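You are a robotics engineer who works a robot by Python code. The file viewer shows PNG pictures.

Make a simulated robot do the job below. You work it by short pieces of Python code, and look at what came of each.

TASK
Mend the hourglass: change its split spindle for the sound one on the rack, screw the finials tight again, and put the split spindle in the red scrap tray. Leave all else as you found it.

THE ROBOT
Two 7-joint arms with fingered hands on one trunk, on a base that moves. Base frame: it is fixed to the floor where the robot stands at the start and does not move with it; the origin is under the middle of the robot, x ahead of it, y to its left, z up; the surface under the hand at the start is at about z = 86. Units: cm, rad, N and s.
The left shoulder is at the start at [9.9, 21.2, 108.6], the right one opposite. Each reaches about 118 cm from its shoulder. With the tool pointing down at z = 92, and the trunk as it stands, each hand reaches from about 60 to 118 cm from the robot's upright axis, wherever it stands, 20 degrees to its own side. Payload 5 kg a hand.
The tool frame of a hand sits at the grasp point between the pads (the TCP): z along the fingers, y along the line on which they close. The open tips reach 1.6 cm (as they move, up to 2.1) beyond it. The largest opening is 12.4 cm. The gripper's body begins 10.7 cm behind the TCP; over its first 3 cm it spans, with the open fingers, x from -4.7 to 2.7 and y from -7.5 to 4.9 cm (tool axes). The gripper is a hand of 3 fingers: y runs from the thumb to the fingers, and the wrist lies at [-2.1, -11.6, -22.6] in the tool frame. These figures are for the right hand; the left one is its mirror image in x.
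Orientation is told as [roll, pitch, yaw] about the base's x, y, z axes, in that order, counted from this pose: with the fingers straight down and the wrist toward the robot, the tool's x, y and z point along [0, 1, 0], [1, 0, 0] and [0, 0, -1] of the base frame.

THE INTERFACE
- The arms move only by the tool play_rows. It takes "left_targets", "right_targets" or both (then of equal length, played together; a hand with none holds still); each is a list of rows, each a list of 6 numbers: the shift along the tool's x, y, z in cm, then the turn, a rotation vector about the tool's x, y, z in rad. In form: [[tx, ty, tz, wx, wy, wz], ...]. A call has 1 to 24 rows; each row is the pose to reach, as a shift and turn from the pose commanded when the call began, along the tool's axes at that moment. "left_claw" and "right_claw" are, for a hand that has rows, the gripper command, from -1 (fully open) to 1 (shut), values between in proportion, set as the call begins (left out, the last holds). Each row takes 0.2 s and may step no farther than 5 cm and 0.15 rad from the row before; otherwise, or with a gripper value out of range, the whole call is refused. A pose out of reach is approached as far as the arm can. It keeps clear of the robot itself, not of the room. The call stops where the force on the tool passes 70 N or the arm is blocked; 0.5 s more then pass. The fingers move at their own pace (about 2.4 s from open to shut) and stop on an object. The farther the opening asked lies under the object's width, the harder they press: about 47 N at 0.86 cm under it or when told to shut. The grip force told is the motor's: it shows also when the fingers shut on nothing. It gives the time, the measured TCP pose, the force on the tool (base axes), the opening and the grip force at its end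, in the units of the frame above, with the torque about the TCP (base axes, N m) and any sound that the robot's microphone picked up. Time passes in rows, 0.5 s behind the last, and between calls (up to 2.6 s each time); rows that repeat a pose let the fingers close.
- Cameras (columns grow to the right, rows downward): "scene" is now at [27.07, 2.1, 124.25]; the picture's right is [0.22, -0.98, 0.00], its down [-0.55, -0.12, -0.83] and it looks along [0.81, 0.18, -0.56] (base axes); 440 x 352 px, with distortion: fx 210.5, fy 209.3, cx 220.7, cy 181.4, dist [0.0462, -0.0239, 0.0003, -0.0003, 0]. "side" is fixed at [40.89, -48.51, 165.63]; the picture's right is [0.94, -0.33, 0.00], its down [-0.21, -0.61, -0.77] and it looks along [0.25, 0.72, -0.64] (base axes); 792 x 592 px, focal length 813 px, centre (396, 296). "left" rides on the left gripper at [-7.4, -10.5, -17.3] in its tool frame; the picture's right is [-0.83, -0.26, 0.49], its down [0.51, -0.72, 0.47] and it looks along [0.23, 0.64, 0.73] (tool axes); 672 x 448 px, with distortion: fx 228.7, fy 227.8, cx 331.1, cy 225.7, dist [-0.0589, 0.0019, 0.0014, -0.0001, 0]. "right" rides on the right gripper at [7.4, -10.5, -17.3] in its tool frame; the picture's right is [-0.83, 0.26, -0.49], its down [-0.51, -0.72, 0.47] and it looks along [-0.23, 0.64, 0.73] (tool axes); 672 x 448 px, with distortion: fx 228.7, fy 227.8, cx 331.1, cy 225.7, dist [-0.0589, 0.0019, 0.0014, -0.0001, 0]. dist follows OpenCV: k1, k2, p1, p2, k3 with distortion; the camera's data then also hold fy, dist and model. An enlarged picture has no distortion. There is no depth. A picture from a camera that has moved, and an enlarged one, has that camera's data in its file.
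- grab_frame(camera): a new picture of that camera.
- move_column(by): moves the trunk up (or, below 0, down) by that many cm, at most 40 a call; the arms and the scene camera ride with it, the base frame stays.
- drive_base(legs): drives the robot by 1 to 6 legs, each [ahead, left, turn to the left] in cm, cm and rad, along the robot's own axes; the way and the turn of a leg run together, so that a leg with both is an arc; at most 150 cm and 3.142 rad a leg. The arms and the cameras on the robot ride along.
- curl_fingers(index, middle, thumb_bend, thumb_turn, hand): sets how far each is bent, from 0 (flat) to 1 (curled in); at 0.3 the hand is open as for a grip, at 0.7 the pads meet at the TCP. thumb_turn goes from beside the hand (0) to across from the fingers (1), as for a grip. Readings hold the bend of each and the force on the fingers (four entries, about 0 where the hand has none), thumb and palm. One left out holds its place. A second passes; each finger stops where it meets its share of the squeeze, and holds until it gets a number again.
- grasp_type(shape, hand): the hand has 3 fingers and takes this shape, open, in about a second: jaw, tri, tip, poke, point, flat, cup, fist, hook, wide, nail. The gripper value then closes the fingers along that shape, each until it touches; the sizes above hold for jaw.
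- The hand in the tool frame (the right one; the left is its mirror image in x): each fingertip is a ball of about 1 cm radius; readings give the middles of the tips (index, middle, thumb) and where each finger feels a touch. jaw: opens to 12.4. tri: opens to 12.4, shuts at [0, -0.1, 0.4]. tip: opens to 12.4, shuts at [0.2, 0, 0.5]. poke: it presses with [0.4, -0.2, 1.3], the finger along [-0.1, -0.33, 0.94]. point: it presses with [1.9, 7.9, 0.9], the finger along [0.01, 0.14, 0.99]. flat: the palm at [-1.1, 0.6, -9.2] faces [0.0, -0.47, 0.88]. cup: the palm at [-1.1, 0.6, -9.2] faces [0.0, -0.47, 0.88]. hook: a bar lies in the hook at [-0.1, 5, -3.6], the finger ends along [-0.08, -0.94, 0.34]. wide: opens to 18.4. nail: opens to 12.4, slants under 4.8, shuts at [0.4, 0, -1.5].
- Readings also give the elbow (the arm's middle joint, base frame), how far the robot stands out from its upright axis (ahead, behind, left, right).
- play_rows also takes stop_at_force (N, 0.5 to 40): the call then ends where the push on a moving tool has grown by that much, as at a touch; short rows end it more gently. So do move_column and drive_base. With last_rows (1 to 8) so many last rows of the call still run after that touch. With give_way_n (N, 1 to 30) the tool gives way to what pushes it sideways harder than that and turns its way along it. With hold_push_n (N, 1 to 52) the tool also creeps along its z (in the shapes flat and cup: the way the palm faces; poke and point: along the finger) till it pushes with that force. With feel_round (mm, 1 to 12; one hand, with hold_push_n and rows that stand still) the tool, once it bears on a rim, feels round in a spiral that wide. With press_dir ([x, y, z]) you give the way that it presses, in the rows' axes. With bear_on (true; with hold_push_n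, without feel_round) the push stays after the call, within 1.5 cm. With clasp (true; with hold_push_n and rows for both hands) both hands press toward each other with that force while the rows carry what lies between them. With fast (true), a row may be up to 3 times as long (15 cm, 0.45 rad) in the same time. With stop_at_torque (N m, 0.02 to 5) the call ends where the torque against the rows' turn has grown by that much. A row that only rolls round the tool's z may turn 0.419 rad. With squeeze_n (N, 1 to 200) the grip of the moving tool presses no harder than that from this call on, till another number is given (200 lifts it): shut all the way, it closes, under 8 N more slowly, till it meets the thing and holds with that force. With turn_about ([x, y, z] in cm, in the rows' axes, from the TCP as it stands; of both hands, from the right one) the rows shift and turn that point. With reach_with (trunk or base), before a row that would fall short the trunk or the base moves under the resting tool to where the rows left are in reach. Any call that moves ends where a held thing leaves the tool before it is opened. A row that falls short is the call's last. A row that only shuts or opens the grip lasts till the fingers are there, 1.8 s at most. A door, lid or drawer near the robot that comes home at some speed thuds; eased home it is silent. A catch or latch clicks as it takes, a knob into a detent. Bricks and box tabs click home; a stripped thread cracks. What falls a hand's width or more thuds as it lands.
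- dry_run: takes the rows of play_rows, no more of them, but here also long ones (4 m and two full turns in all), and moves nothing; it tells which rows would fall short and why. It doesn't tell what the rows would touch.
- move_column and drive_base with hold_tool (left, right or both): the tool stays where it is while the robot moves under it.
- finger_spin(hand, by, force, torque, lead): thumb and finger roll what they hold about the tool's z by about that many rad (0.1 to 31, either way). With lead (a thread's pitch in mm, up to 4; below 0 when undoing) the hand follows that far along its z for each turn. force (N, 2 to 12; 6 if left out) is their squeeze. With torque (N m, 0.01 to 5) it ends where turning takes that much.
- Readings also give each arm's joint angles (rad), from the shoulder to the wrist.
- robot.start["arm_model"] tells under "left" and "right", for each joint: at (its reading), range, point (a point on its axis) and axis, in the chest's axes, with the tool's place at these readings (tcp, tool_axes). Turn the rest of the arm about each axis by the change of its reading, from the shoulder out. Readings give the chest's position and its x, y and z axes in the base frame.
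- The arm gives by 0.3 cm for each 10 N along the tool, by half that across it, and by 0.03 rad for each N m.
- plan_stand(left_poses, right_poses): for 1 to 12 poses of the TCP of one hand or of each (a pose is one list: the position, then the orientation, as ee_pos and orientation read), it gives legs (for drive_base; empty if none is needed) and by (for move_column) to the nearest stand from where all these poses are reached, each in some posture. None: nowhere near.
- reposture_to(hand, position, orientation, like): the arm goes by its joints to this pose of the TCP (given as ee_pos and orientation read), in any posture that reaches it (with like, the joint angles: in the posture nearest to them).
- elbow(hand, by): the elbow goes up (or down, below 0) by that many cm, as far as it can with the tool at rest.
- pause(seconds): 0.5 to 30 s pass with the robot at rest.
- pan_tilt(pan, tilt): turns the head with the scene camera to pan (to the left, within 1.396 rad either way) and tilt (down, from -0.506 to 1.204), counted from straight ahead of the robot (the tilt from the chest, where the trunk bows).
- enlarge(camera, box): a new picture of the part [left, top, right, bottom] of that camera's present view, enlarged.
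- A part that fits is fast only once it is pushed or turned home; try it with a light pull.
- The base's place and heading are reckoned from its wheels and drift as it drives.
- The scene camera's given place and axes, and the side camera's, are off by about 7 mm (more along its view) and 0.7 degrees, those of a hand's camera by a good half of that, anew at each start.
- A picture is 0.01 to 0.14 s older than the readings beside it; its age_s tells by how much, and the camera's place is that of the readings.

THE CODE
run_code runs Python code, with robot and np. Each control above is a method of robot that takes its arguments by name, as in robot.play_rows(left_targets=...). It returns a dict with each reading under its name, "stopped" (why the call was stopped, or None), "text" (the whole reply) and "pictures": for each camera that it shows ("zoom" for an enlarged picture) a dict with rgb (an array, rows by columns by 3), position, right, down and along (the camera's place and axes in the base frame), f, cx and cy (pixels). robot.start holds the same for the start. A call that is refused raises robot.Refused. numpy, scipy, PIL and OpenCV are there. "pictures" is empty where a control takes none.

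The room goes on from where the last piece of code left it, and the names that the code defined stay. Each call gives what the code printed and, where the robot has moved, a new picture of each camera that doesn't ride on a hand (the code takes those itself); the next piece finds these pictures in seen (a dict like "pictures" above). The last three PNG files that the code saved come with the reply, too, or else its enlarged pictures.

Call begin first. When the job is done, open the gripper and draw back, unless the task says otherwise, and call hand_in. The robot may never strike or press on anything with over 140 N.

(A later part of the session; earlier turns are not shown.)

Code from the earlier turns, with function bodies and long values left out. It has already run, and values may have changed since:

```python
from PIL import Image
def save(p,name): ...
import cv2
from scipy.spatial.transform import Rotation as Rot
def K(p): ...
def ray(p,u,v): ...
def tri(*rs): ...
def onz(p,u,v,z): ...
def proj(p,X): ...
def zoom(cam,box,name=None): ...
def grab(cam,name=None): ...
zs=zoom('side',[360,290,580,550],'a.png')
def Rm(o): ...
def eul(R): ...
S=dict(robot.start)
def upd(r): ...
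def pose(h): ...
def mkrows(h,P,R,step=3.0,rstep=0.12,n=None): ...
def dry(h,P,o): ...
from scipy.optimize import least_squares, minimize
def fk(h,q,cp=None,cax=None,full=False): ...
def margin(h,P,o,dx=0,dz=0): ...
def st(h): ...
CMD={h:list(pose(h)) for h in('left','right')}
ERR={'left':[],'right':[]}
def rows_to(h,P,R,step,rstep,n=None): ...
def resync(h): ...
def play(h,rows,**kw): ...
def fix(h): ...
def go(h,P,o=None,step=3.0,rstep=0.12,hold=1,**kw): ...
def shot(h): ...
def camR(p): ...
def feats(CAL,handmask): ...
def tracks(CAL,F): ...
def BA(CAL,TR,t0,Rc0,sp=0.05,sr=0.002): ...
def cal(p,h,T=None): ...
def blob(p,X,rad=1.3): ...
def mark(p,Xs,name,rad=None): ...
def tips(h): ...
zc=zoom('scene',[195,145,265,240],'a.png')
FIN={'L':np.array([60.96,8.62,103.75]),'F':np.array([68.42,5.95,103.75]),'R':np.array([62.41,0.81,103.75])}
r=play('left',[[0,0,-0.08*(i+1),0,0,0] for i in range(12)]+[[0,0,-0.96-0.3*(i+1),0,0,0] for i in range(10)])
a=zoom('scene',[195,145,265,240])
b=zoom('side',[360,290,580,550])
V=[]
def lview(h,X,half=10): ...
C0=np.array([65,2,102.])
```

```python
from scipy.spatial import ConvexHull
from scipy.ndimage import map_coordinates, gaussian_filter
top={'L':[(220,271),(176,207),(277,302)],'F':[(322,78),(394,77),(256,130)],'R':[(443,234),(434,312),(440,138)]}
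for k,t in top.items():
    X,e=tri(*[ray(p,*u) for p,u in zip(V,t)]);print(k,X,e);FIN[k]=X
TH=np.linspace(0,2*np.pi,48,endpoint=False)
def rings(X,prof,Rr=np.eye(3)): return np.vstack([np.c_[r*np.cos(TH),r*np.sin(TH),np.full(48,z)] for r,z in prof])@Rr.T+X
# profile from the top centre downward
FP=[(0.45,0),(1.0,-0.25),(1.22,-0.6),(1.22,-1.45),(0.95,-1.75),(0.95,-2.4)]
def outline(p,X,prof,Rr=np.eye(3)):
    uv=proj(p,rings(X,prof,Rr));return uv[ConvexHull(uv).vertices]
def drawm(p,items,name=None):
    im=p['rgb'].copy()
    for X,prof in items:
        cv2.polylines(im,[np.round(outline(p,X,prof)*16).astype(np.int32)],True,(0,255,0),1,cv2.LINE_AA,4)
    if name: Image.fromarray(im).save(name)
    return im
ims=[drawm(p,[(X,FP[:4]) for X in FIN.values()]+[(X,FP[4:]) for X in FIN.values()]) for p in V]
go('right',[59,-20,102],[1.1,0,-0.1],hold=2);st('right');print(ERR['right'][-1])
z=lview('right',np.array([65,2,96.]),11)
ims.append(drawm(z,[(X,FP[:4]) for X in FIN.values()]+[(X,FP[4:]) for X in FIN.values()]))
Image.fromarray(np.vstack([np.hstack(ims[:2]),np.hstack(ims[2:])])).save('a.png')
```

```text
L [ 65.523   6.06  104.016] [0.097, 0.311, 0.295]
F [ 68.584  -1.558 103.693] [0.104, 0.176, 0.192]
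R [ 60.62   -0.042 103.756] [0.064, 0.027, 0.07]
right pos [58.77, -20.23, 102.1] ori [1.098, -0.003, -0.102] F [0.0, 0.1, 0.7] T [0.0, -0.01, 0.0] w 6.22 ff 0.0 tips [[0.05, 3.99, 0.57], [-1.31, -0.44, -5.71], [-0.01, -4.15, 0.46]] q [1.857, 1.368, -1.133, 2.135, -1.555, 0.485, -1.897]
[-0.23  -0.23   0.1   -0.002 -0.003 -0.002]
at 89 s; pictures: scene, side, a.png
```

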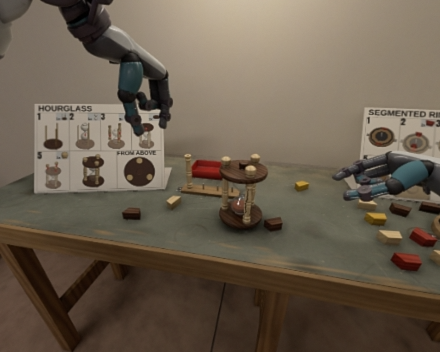

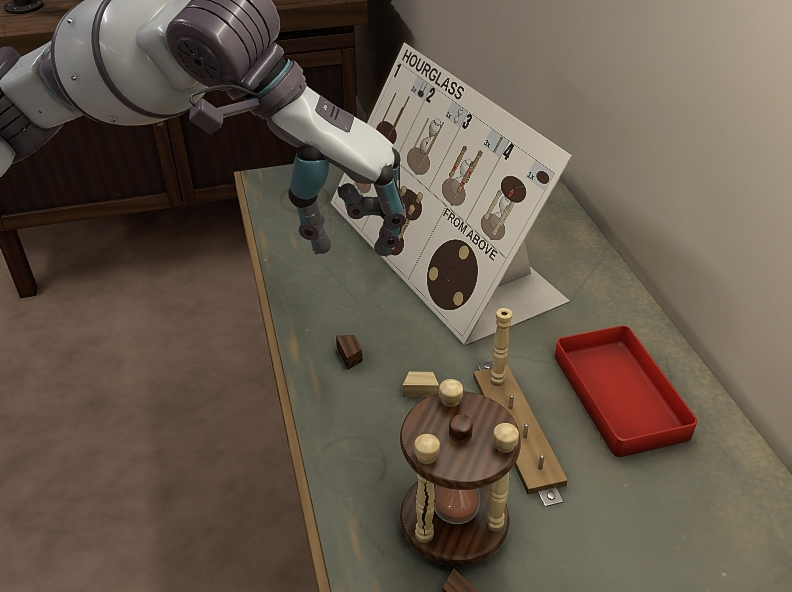

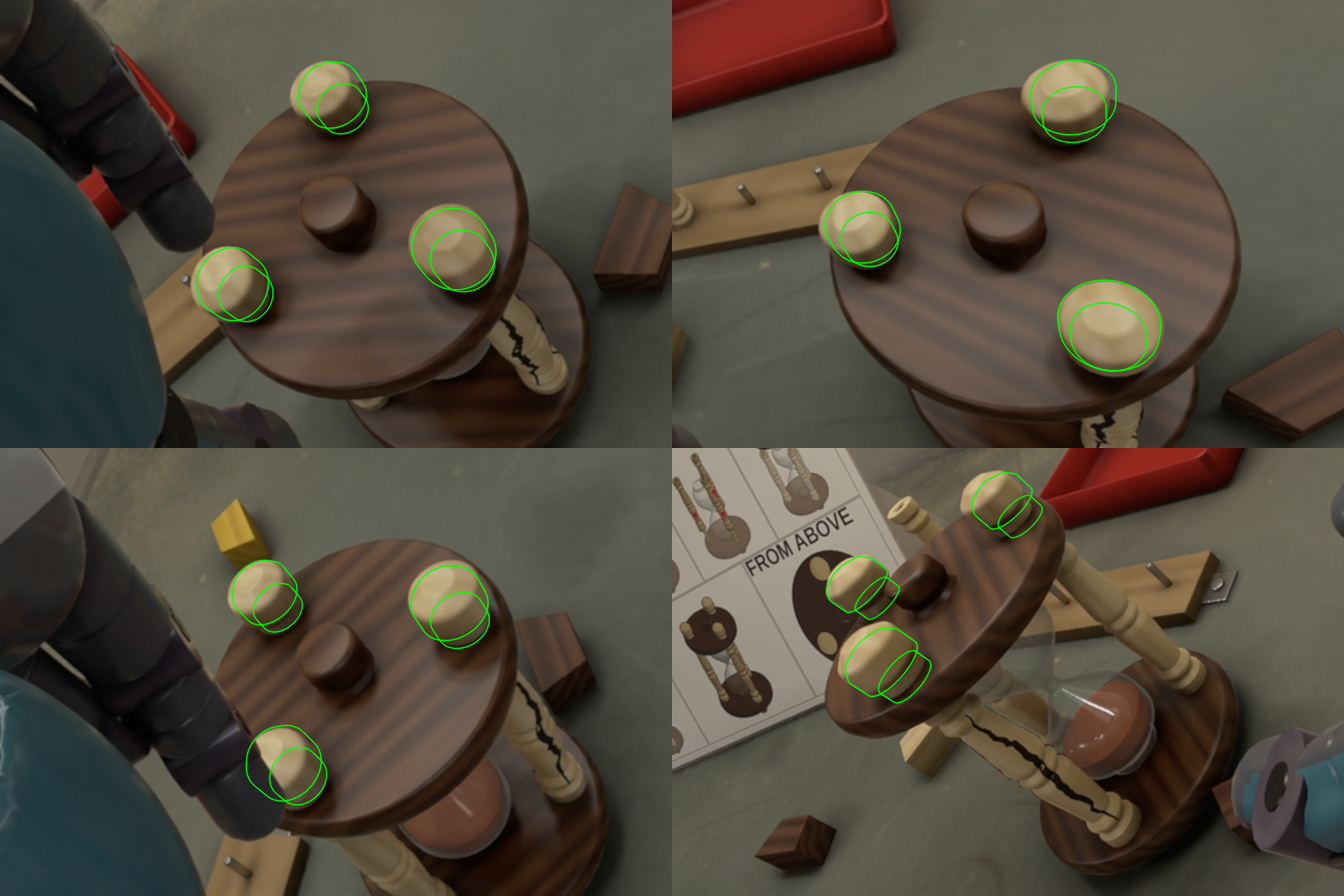

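```python
PH=np.linspace(0,2*np.pi,40,endpoint=False);NN=np.c_[np.cos(PH),np.sin(PH)]
def edges(p,pts3,srch=8,minc=18,sign=1,ch=1):
    uv=proj(p,pts3);k=np.argmax(uv@NN.T,0);g=gaussian_filter(p['rgb'][...,ch].astype(float),0.7)
    s=np.arange(-srch,srch+.01,0.25);out=[]
    for j,(n,b) in enumerate(zip(NN,uv[k])):
        q=b+s[:,None]*n
        if q.min()<1 or q[:,0].max()>g.shape[1]-2 or q[:,1].max()>g.shape[0]-2: continue
        v=map_coordinates(g,[q[:,1],q[:,0]],order=1);d=sign*(v[:-10]-v[10:]);i=np.argmax(d)
        if d[i]>minc and 0<i<len(d)-1: out.append((j,q[i+5]@n))
    return np.array(out).reshape(-1,2)
def eres(p,pts3,E):
    j=E[:,0].astype(int);return (proj(p,pts3)@NN[j].T).max(0)-E[:,1]
def fins(c,rho=None):
    rho=RHO if rho is None else rho
    return {k:np.array([c[0]+rho*np.cos(c[2]+a),c[1]+rho*np.sin(c[2]+a),ZT]) for k,a in(('F',0),('L',2*np.pi/3),('R',-2*np.pi/3))}
V.append(z)
x=np.array([64.85,1.55,-0.68,4.57,104.05,1.22,0.6,1.45]+[0]*8)
def prof(x): return [(0.45,0),(x[5]*0.82,-x[6]*0.4),(x[5],-x[6]),(x[5],-x[7])]
def model(x,i,k):
    X=fins(x[:3],x[3])[k];X[2]=x[4];p=V[i]
    return rings(X+x[8+2*i]*p['right']+x[9+2*i]*p['down'],prof(x))
RHO=4.57;ZT=104
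for it,sr in enumerate([12,8,5,4]):
    E={(i,k):edges(V[i],model(x,i,k),sr) for i in range(4) for k in 'FLR' if (i,k)!=(2,'L')}
    x=least_squares(lambda x:np.r_[np.concatenate([eres(V[i],model(x,i,k),e) for (i,k),e in E.items()]),x[8:]/0.02],x,loss='soft_l1',f_scale=0.7).x
    print(x)
RHO=x[3];ZT=x[4];FP=prof(x);HG=x[:3].copy();FIN=fins(HG);print(FIN)
ims=[drawm(p,[(X,FP) for X in FIN.values()]) for p in V]
Image.fromarray(np.vstack([np.hstack(ims[:2]),np.hstack(ims[2:])])).save('a.png')
```

```text
[ 64.862   1.615  -0.681   4.624 103.954   1.203   0.339   1.563  -0.009
  -0.011   0.004   0.1     0.022   0.054   0.007  -0.086]
[ 64.855   1.618  -0.68    4.623 103.935   1.216   0.318   1.586  -0.003
  -0.008   0.001   0.114   0.011   0.064   0.009  -0.096]
[ 64.862   1.618  -0.68    4.624 103.942   1.223   0.339   1.541  -0.006
  -0.006  -0.001   0.124   0.012   0.065   0.011  -0.085]
[ 64.868   1.615  -0.68    4.629 103.932   1.226   0.339   1.501  -0.005
  -0.003  -0.003   0.128   0.008   0.062   0.008  -0.087]
{'F': array([ 68.467,  -1.296, 103.932]), 'L': array([ 65.59 ,   6.187, 103.932]), 'R': array([ 60.548,  -0.045, 103.932])}
at 89 s; pictures: a.png
```

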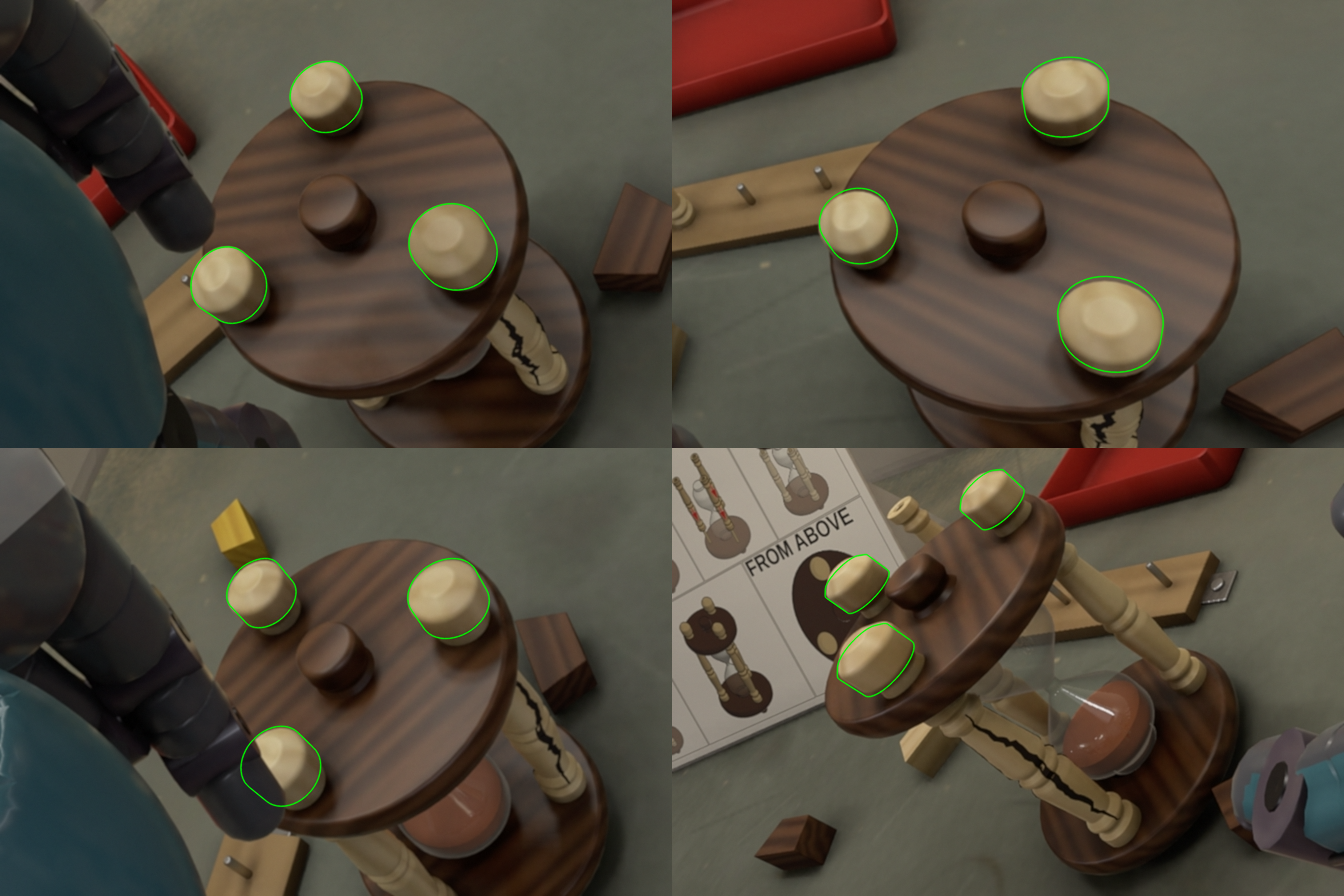

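```python
FP=[(0.45,0.08),(0.98,-0.15),(1.22,-0.45),(1.22,-1.45),(0.95,-1.7)]
ADJ={'side':np.zeros(6),'scene':np.zeros(6)}
def adj(p,cam,a=None):
    a=ADJ[cam] if a is None else a
    q=dict(p);M=Rot.from_rotvec(a[3:]).as_matrix()@camR(p);q['position']=np.array(p['position'])+a[:3];q['right'],q['down'],q['along']=M.T;return q
SB=[385,365,535,480];CB=[212,148,276,199]
s1=zoom('side',SB);c1=zoom('scene',CB)
for cam,p in(('side',s1),('scene',c1)):
    a=np.zeros(6)
    # coarse shift by blobs
    im=p['rgb'].astype(float);m=((im[...,1]>100)&(im[...,0]-im[...,2]>35)&(im[...,1]>0.8*im[...,0])).astype('u1')
    for sr in [40,25,12,6,4]:
        E={k:edges(adj(p,cam,a),rings(X,FP),sr) for k,X in FIN.items()}
        a=least_squares(lambda a:np.r_[np.concatenate([eres(adj(p,cam,a),rings(FIN[k],FP),e) for k,e in E.items()]),a[:3]/0.3,a[3:]/0.005],a,loss='soft_l1',f_scale=1).x
    ADJ[cam]=a;print(cam,a)
drawm(adj(s1,'side'),[(X,FP) for X in FIN.values()],'a.png');drawm(adj(c1,'scene'),[(X,FP) for X in FIN.values()],'b.png');
```

```text
side [ 0.124  0.176 -0.402  0.007  0.001  0.005]
scene [ 0.145  0.454 -1.008 -0.007 -0.012 -0.002]
at 89 s; pictures: a.png, b.png
```

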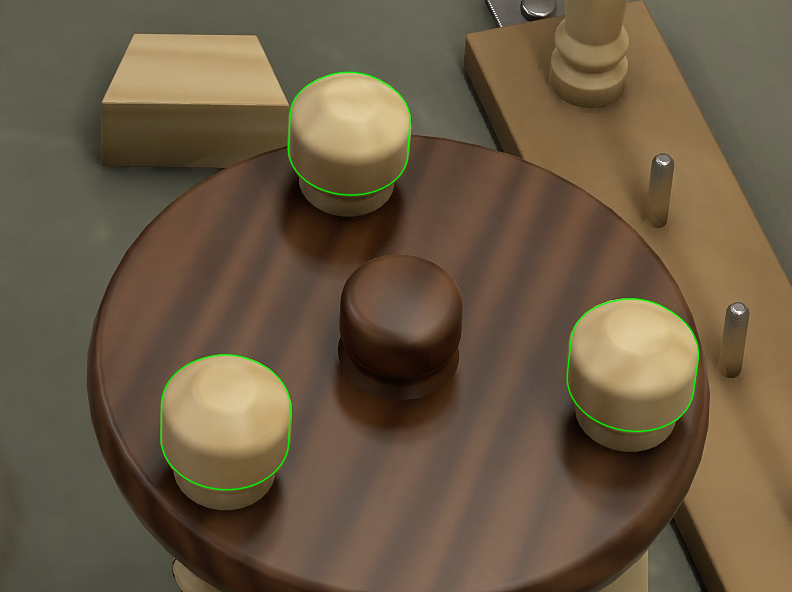

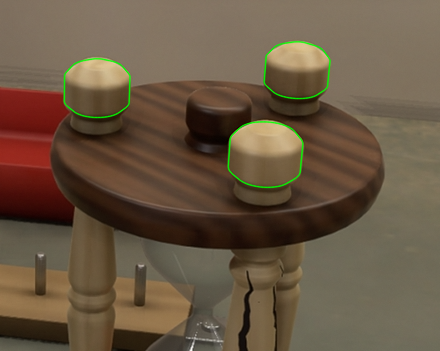

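```python
def zon(p,u,v,xy):
    o,d=ray(p,u,v);t=(np.array(xy[:2])-o[:2])@d[:2]/(d[:2]@d[:2]);X=o+t*d;return X[2],np.linalg.norm(X[:2]-xy[:2])
for uv in [(453,167),(513,226),(400,105)]: print(zon(V[3],*uv,FIN['F']))
def tr(h,dim=None):
    return np.mean(ERR[h],0)
oH=[1.3,0,0.25];RH=Rm(oH)
PF=np.r_[FIN['F'][:2],95.3]-RH@np.array([0,0,0.5])
print(PF,dry('right',PF,oH))
go('right',PF-RH[:,2]*12,oH,right_claw=0.3)
go('right',PF-RH[:,2]*7,hold=2);go('right',PF-RH[:,2]*4.5,hold=2);st('right');print(np.array(ERR['right']),S['right_elbow'])
z=lview('right',np.r_[FIN['F'][:2],95.3],6)
mark(z,tips('right')+[np.r_[FIN['F'][:2],zz] for zz in (89,92,95.3,98)],'a.png',1.0)
zoom('side',[380,400,620,592],'b.png');
```

```text
(np.float64(93.99707585961815), np.float64(0.07028113902822104))
(np.float64(88.763174357502), np.float64(0.14587202759114226))
(np.float64(98.44597675761698), np.float64(0.5721870895328361))
[68.586 -1.763 95.434] every row is in reach
right fingertips at the last pose, as now bent (base frame): [[72.2, -0.1, 95.3], [69.5, -7.3, 95.7], [64.3, -2.2, 95.3]]
right pos [69.39, -6.0, 96.88] ori [1.302, -0.002, 0.246] F [0.1, -0.6, 0.5] T [-0.02, 0.01, -0.01] w 4.42 ff 0.0 tips [[0.13, 3.14, 0.49], [-1.31, -0.35, -5.63], [-0.03, -3.25, 0.32]] q [1.705, 0.873, -1.025, 1.679, -0.993, 0.599, -2.623]
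[[-0.37  -0.09   0.08  -0.003 -0.003 -0.003]
 [-0.23  -0.23   0.1   -0.002 -0.003 -0.002]
 [-0.377  0.056  0.186  0.002 -0.001 -0.004]
 [-0.185 -0.022  0.164  0.002 -0.001 -0.004]
 [-0.269 -0.036  0.243  0.002 -0.001 -0.004]] [27.57, -55.72, 93.78]
at 93 s; pictures: scene, side, a.png, b.png
```

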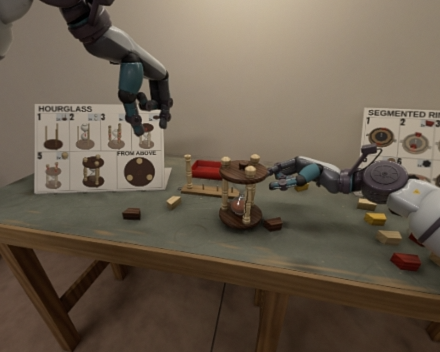

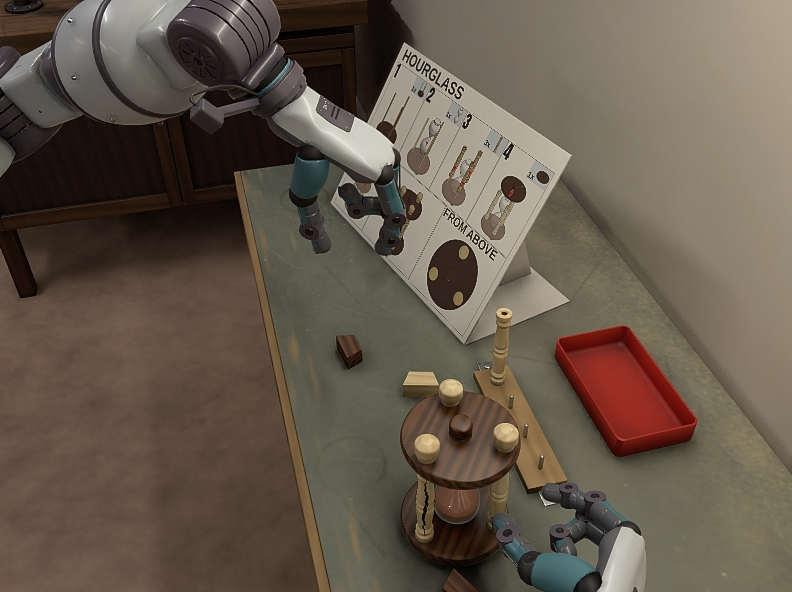

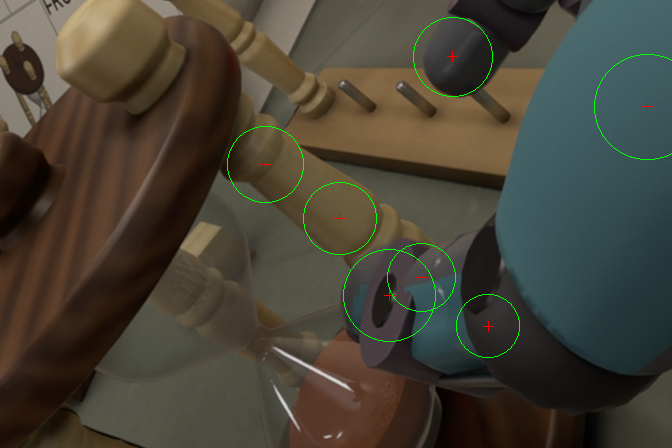

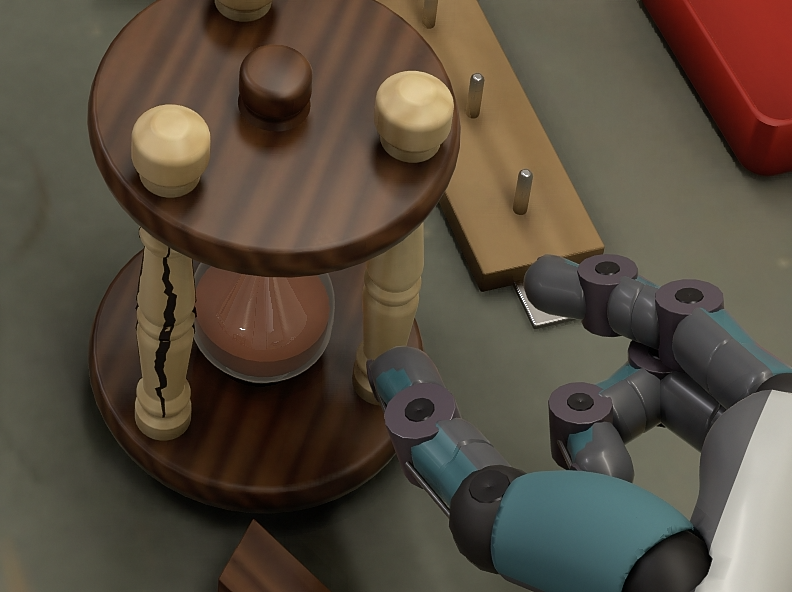

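```python
print(fix('right'))
def sview(box=SB): return adj(zoom('side',box),'side')
def track(c0,keys='FLR',p=None,dz=None):
    p=sview() if p is None else p;c=np.array(c0,float)
    for sr in [25,12,6,4]:
        E={k:edges(p,rings(fins(c)[k],FP),sr) for k in keys}
        c=least_squares(lambda c:np.concatenate([eres(p,rings(fins(c)[k],FP),e) for k,e in E.items()]),c,loss='soft_l1',f_scale=1).x
    return c
print(HG,track(HG))
PF=np.r_[FIN['F'][:2],95.2]-RH@np.array([0.05,-0.05,0.42])
go('right',PF-RH[:,2]*2.5,oH,step=1,hold=2,right_claw=0.42);st('right')
go('right',PF,step=0.6,hold=2);st('right');print(np.array(ERR['right'][-2:]))
z=lview('right',np.r_[FIN['F'][:2],95.3],5)
mark(z,tips('right')+[np.r_[FIN['F'][:2],zz] for zz in (89,92,95.3,98)],'a.png',1.0)
mark(sview([440,440,560,560]),tips('right'),'b.png',1.0);
```

```text
[-0.286 -0.065  0.155  0.    -0.002 -0.003]
[64.868  1.615 -0.68 ] [64.868  1.616 -0.68 ]
right pos [69.28, -3.89, 95.8] ori [1.302, -0.002, 0.246] F [-0.2, -0.4, -0.1] T [-0.02, -0.03, -0.01] w 3.26 ff 0.0 tips [[0.09, 2.7, 0.48], [-1.35, -0.45, -5.62], [0.04, -2.75, 0.38]] q [1.705, 0.852, -1.044, 1.686, -1.028, 0.569, -2.599]
right pos [68.62, -1.76, 95.18] ori [1.302, -0.002, 0.246] F [0.5, 0.5, -0.7] T [0.0, -0.01, 0.02] w 3.35 ff 0.1 tips [[0.09, 2.79, 0.54], [-1.35, -0.45, -5.62], [0.11, -2.88, 0.36]] q [1.724, 0.838, -1.093, 1.712, -1.058, 0.517, -2.564]
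[[ 0.065  0.132 -0.133  0.002 -0.001 -0.004]
 [ 0.001 -0.072 -0.084  0.002 -0.001 -0.004]]
at 96 s; pictures: scene, side, a.png, b.png
```

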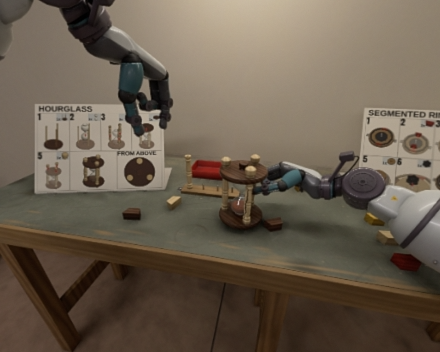

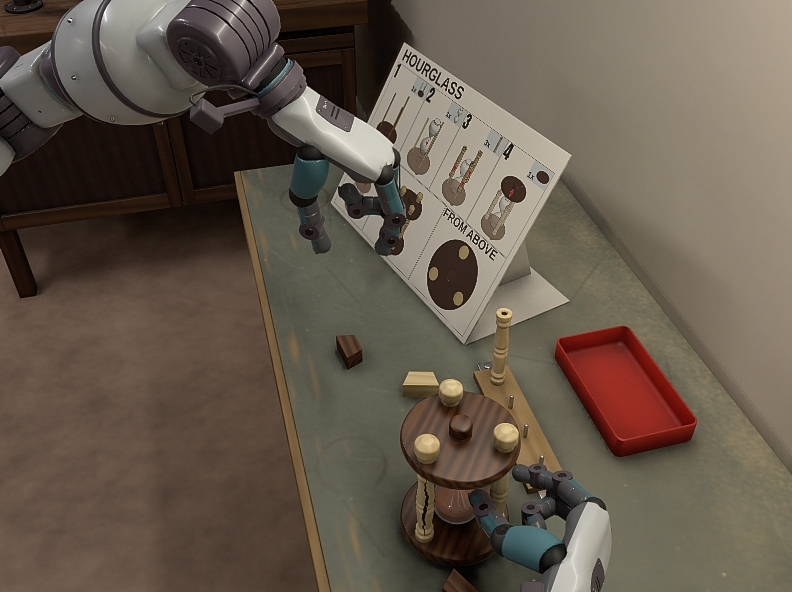

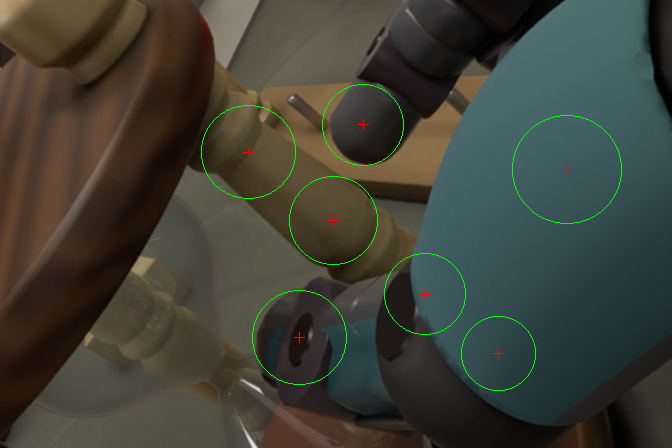

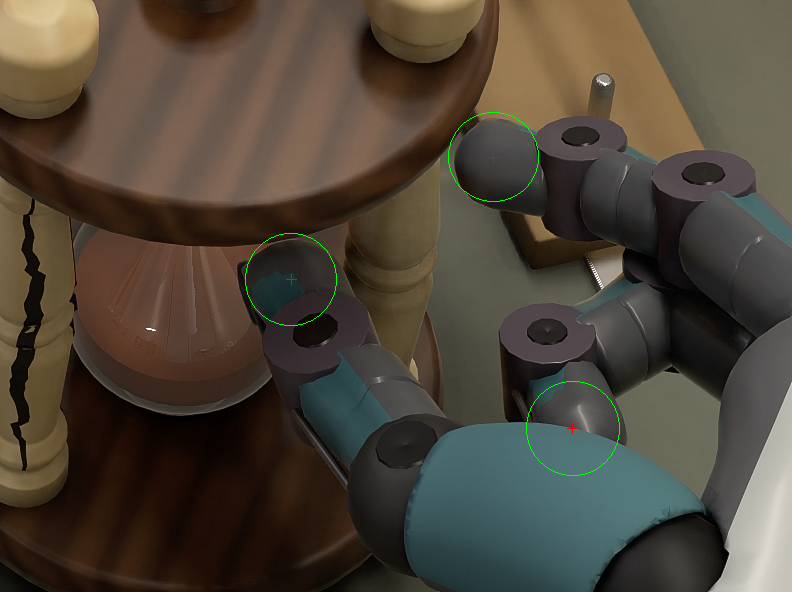

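```python
Z=[0]*6
r=play('right',[Z]*6,right_claw=1.0,squeeze_n=5);st('right');print(r.get('right_touch'),r['right_finger forces'],track(HG))
r=play('right',[Z]*4,right_claw=1.0,squeeze_n=18);st('right');print(r.get('right_touch'),r['right_finger forces'],track(HG))
mark(sview([400,370,560,560]),tips('right'),'b.png',1.0);
```

```text
right pos [68.57, -1.61, 95.24] ori [1.302, 0.0, 0.246] F [1.3, 0.5, -0.4] T [0.01, 0.0, -0.03] w 1.54 ff 5.0 tips [[0.24, 1.54, 0.54], [-1.28, -0.4, -6.76], [0.01, -2.01, 0.3]] q [1.726, 0.841, -1.094, 1.716, -1.059, 0.517, -2.56]
[[0.28, 0.75, 0.51], None, [0.03, -1.12, 0.42]] [4.6, 0.0, 0.0, 0.0, 3.8, 0.0] [64.818  1.597 -0.687]
right pos [68.59, -1.63, 95.21] ori [1.302, 0.0, 0.244] F [0.4, 0.1, -0.3] T [-0.04, 0.05, -0.03] w 1.38 ff 18.0 tips [[0.27, 1.42, 0.53], [-1.25, -0.28, -6.99], [-0.08, -1.86, 0.2]] q [1.724, 0.841, -1.094, 1.714, -1.059, 0.515, -2.56]
[[0.26, 0.76, 0.49], None, [-0.06, -1.12, 0.28]] [17.1, 0.0, 0.1, 0.1, 17.1, 0.1] [64.815  1.597 -0.688]
at 100 s; pictures: scene, side, b.png
```

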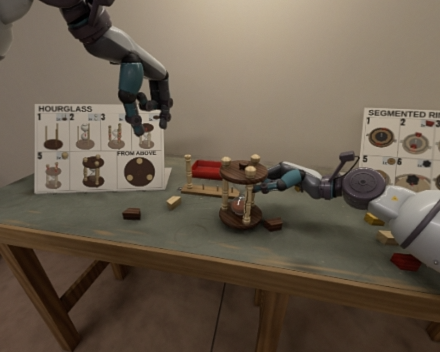

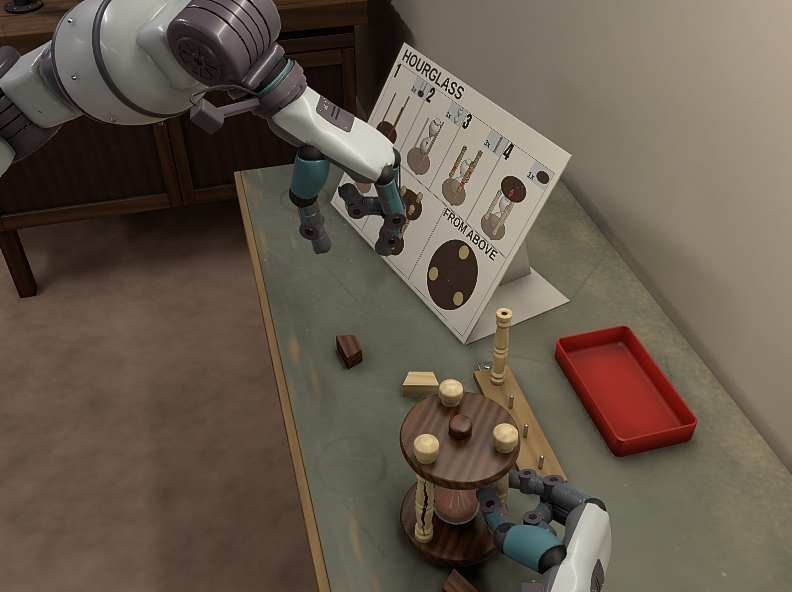

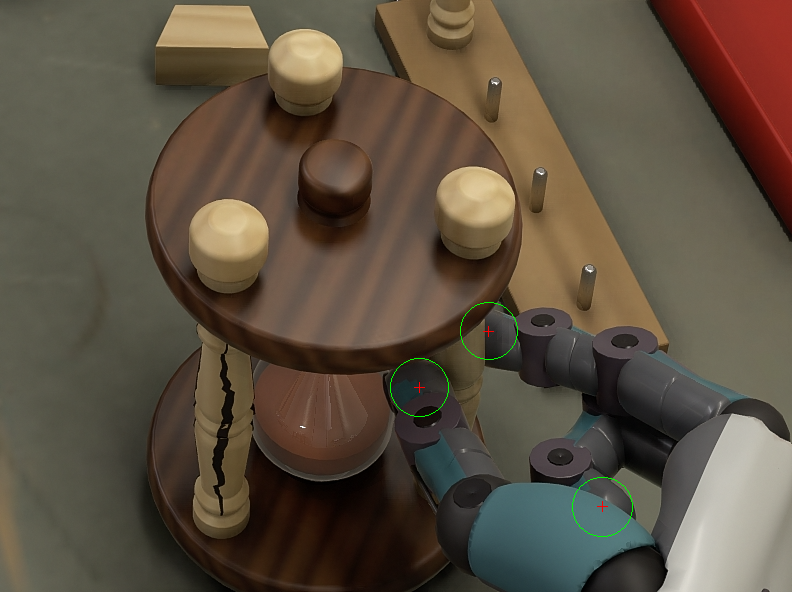

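```python
HG=track(HG);FIN=fins(HG);print(FIN)
print(np.array(ERR['left']).mean(0),len(ERR['left']))
OFFL=np.array([-0.05,-0.08,0.45])
def fpose(k,yaw,z=103.15):
    R=Rm([0,0,yaw]);return np.r_[FIN[k][:2],z]-R@OFFL,R
P,R=fpose('R',-0.9)
go('left',P+[0,3,8],R,left_claw=0.33)
go('left',P+[0,0,3],step=1.5,hold=2)
go('left',P+[0,0,0.6],step=0.6,hold=2);st('left');print(np.array(ERR['left'][-3:]))
z=lview('left',FIN['R']-[0,0,0.8],3.5)
z['rgb']=drawm(z,[(FIN['R'],FP)]);mark(z,tips('left'),'a.png',1.0)
mark(sview(),tips('left'),'b.png',1.0);
```

```text
{'F': array([ 68.392,  -1.341, 103.932]), 'L': array([ 65.572,   6.164, 103.932]), 'R': array([ 60.483,  -0.031, 103.932])}
[-0.012  0.003 -0.001 -0.001 -0.     0.001] 23
left pos [60.6, -0.08, 104.35] ori [-0.003, -0.005, -0.9] F [0.8, -0.2, -0.1] T [0.0, 0.0, 0.02] w 4.04 ff 0.0 tips [[-0.17, 3.16, 0.5], [1.25, -0.42, -5.68], [0.0, -3.17, 0.32]] q [2.327, 0.682, -1.347, 1.854, 1.56, -1.211, 0.314]
[[-0.121  0.092 -0.07  -0.003 -0.001 -0.   ]
 [ 0.009 -0.078  0.03  -0.003 -0.001 -0.   ]
 [ 0.029 -0.018  0.15  -0.006 -0.001 -0.   ]]
at 104 s; pictures: scene, side, a.png, b.png
```

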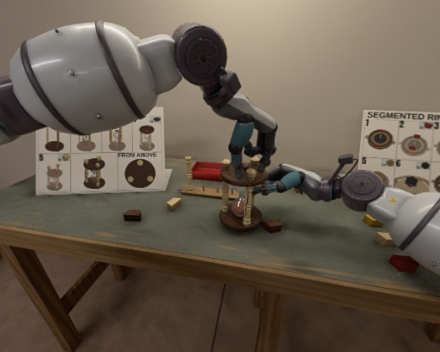

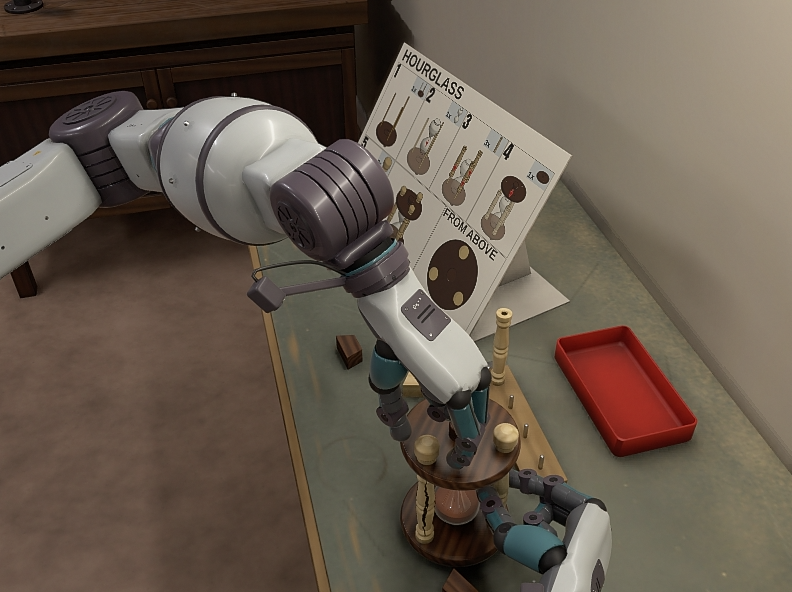

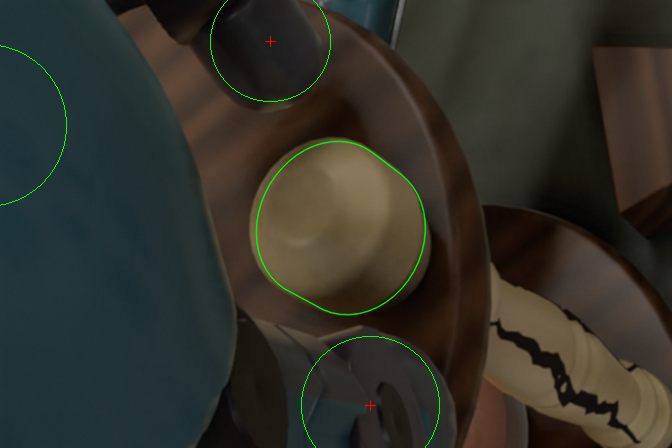

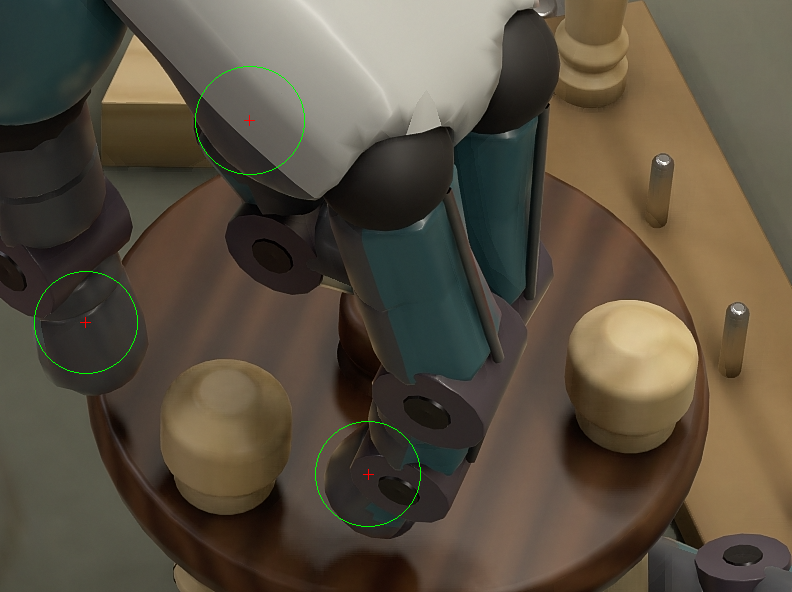

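```python
P,R=fpose('R',-0.9,103.3)
go('left',P,R,step=0.3,hold=2);st('left')
r=play('left',[Z]*6,left_claw=1.0,squeeze_n=4);st('left');print(r.get('left_touch'),r['left_finger forces']);st('right')
a=sview()
r=upd(robot.finger_spin(hand='left',by=-1.0,force=8,lead=-1.0));print(r['text'])
b=sview()
Image.fromarray(np.hstack([a['rgb'],b['rgb']])).save('a.png')
```

```text
left pos [60.6, -0.04, 103.79] ori [-0.001, -0.003, -0.9] F [0.7, -0.4, 0.1] T [0.02, 0.01, 0.02] w 4.04 ff 0.1 tips [[-0.17, 3.16, 0.5], [1.25, -0.42, -5.68], [0.0, -3.17, 0.32]] q [2.321, 0.682, -1.349, 1.855, 1.555, -1.21, 0.316]
left pos [60.6, -0.01, 103.79] ori [-0.001, -0.005, -0.9] F [-0.8, 0.8, 0.7] T [0.01, -0.03, 0.05] w 1.91 ff 3.9 tips [[-0.25, 1.93, 0.54], [1.3, -0.43, -6.62], [0.04, -2.27, 0.41]] q [2.321, 0.682, -1.349, 1.855, 1.555, -1.21, 0.316]
[[-0.35, 1.21, 0.52], None, [0.04, -1.29, 0.39]] [3.4, 0.0, 0.0, 0.1, 4.4, 0.0]
right pos [68.59, -1.61, 95.22] ori [1.302, 0.0, 0.246] F [1.3, -0.1, 0.5] T [-0.02, -0.04, -0.01] w 1.21 ff 18.5 tips [[0.27, 1.42, 0.53], [-1.27, -0.36, -7.07], [0.03, -1.87, 0.35]] q [1.709, 0.836, -1.093, 1.707, -1.052, 0.517, -2.576]
clock: 114.1
left_ee_pos: [60.52, 0.0, 103.69]
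left_orientation: [-0.001, -0.001, 0.106]
left_wrist_force: [-1.9, -1.7, 0.2]
left_mean force: [-0.95, 0.31, 0.9]
left_ft_torque: [0.0, -0.02, -0.05]
left_gripper_width: 3.25
left_finger_force: 0.1
left_shape: tip
left_bend: [0.58, 0.95, 0.61, 1.0]
left_finger forces: [0.0, 0.0, 0.0, 0.0, 0.1, 0.1]
left_fingertips: [[-0.16, 2.66, 0.48], [1.36, -0.62, -5.98], [-0.03, -2.58, 0.35]]
left_joint angles: [2.218, 0.511, -1.213, 1.948, 1.058, -1.833, 1.365]
left_elbow: [40.94, 41.84, 111.26]
right_ee_pos: [68.59, -1.58, 95.06]
right_orientation: [1.301, -0.002, 0.247]
right_wrist_force: [1.0, 0.0, -2.0]
right_mean force: [1.53, -0.15, -0.92]
right_ft_torque: [-0.04, 0.04, -0.04]
right_gripper_width: 1.18
right_finger_force: 18.2
right_shape: tip
right_bend: [0.65, 1.0, 0.64, 1.0]
right_finger forces: [16.6, 0.0, 0.1, 0.1, 15.2, 0.1]
right_fingertips: [[0.46, 1.56, 0.65], [-1.19, -0.28, -7.06], [0.13, -1.78, 0.3]]
right_touch: [[0.46, 0.84, 0.54], -, [0.09, -0.93, 0.36]]
right_joint angles: [1.703, 0.834, -1.093, 1.703, -1.052, 0.515, -2.581]
right_elbow: [28.95, -53.99, 94.27]
trunk travel left (down, up): [-27.8, 28.6]
robot x, y, heading: [-12.0, 0.09, 0.003]
stands out: [88.6, 29.6, 50.1, 63.9]
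chest position: [-4.13, 0.11, 110.34]
chest axes: [[0.81, 0.0027, -0.5864], [-0.0033, 1.0, 0.0], [0.5864, 0.0019, 0.81]]
head pan, tilt: [0.119, 0.501]
fingers rolled: -0.995
strokes: 1
at 114 s; pictures: scene, side, a.png
```

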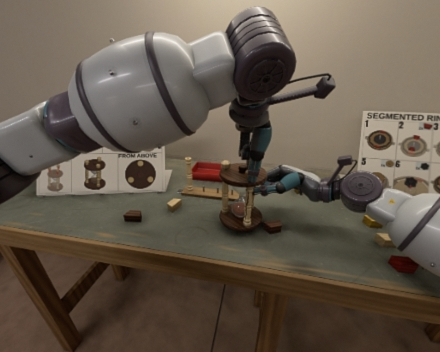

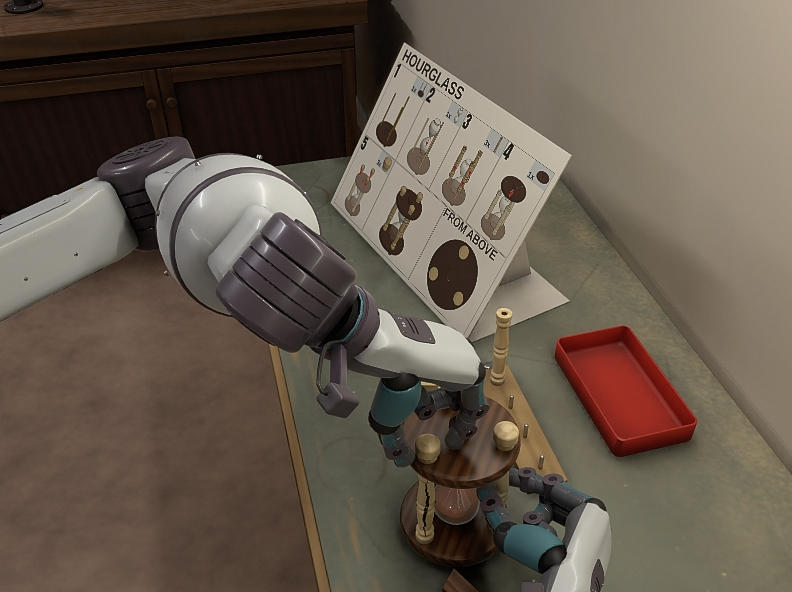

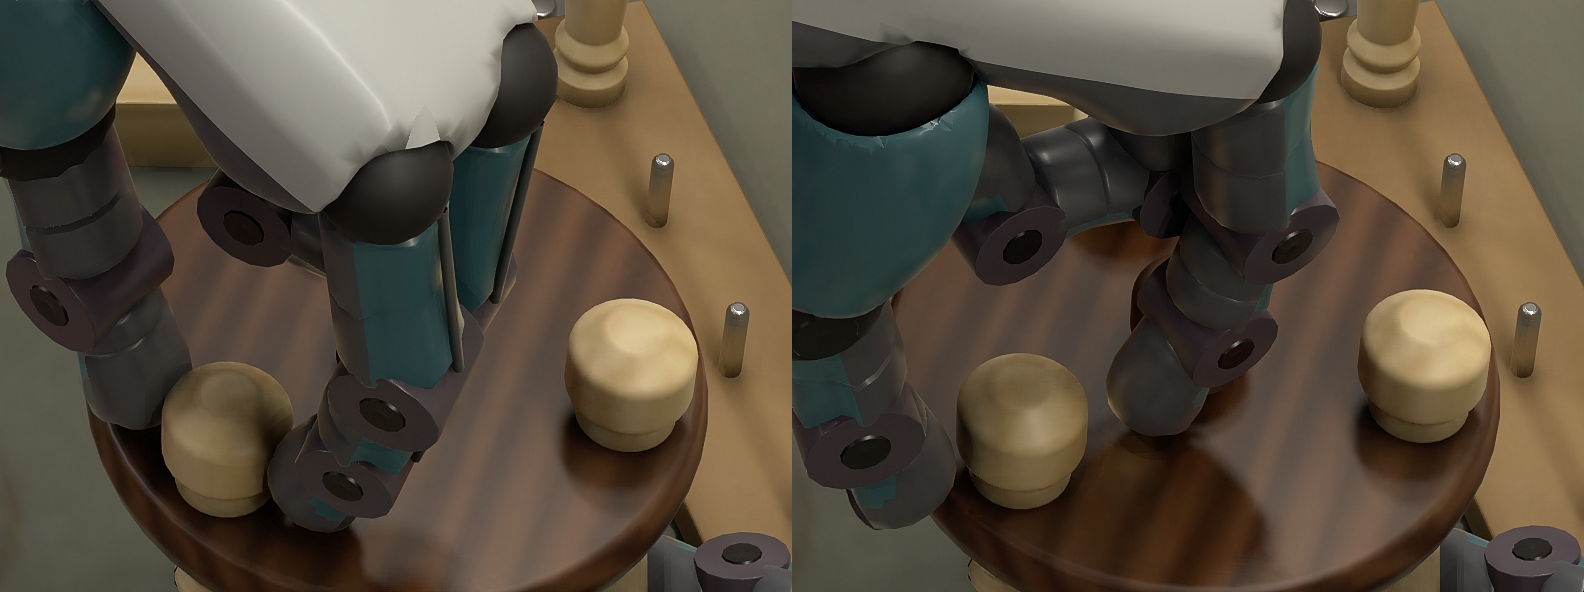

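```python
P0,R0c=CMD['left']
CMD['left']=[P0+[0,0,0.016],R0c@Rot.from_rotvec([0,0,-0.995]).as_matrix()]
print(CMD['left'][0],eul(CMD['left'][1]),pose('left')[0])
go('left',CMD['left'][0]+[0,0,2.5],step=0.5)
go('left',CMD['left'][0],[0,0,-1.2],rstep=0.14,hold=2);print(ERR['left'][-2:]);st('left');st('right')
print(track(HG,'FR'))
cA=adj(zoom('scene',[205,145,285,240]),'scene');save(cA,'b.png')
z=lview('right',np.r_[HG[:2],95.3],11);drawm(z,[(X,FP) for X in FIN.values()],'c.png')
drawm(sview([385,400,535,570]),[(X,FP) for X in FIN.values()],'a.png');
```

```text
[ 60.571  -0.062 103.766] [0.    0.    0.095] [ 60.52   0.   103.69]
[array([-0.091, -0.028,  0.104, -0.001, -0.001,  0.011]), array([-0.041, -0.098,  0.004,  0.002, -0.001,  0.006])]
left pos [60.53, -0.16, 106.27] ori [0.002, 0.001, -1.194] F [-0.1, -0.4, 0.0] T [0.02, 0.01, -0.02] w 3.08 ff 0.1 tips [[-0.14, 2.53, 0.43], [1.27, -0.53, -5.73], [-0.03, -2.58, 0.35]] q [2.176, 0.607, -1.101, 1.749, 1.662, -1.379, -0.044]
right pos [68.6, -1.73, 95.26] ori [1.301, -0.004, 0.248] F [1.2, -0.5, -0.2] T [0.02, 0.03, -0.02] w 1.17 ff 17.9 tips [[0.38, 1.36, 0.67], [-1.32, -0.29, -7.13], [0.13, -1.78, 0.3]] q [1.712, 0.838, -1.093, 1.709, -1.054, 0.517, -2.574]
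[64.671  1.579 -0.627]
at 118 s; pictures: scene, side, b.png, c.png, a.png
```

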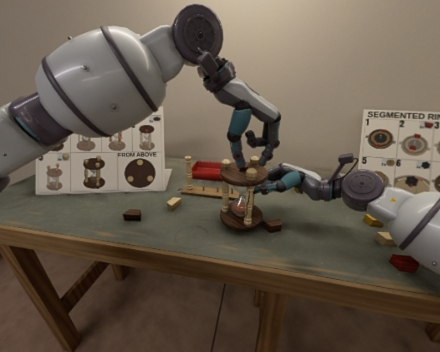

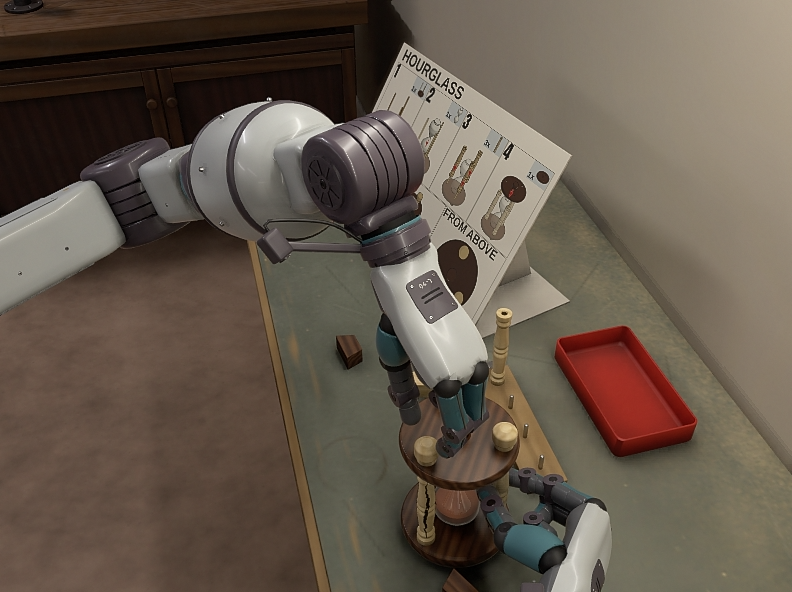

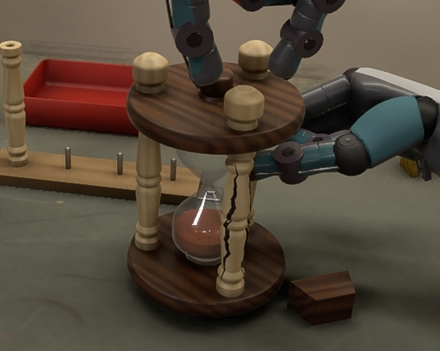

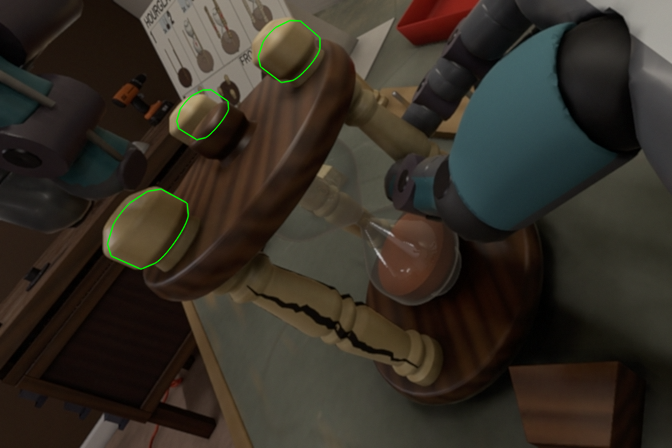

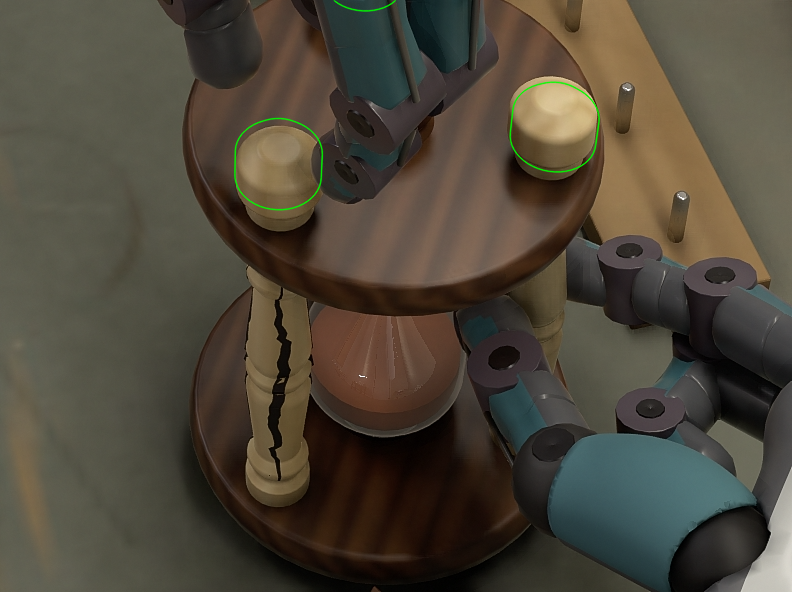

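```python
r=play('right',[Z]*6,right_claw=0.5);st('right')
go('left',CMD['left'][0]+[-2,2,4],[0,0,-1.2])
print(HG);HG=track(HG,'FR');print(HG);FIN=fins(HG)
drawm(sview([385,370,535,570]),[(X,FP) for X in FIN.values()],'a.png');
z=lview('right',np.r_[HG[:2],95.3],11);drawm(z,[(X,FP) for X in FIN.values()],'c.png');
```

```text
right pos [68.57, -1.71, 95.27] ori [1.302, -0.004, 0.249] F [0.0, 0.0, 0.1] T [-0.01, 0.02, 0.01] w 3.13 ff 0.0 tips [[0.09, 2.62, 0.52], [-1.17, -0.43, -5.73], [0.04, -2.56, 0.4]] q [1.712, 0.836, -1.093, 1.709, -1.054, 0.515, -2.574]
[64.815  1.597 -0.688]
[64.856  1.395 -0.637]
at 122 s; pictures: scene, side, a.png, c.png
```

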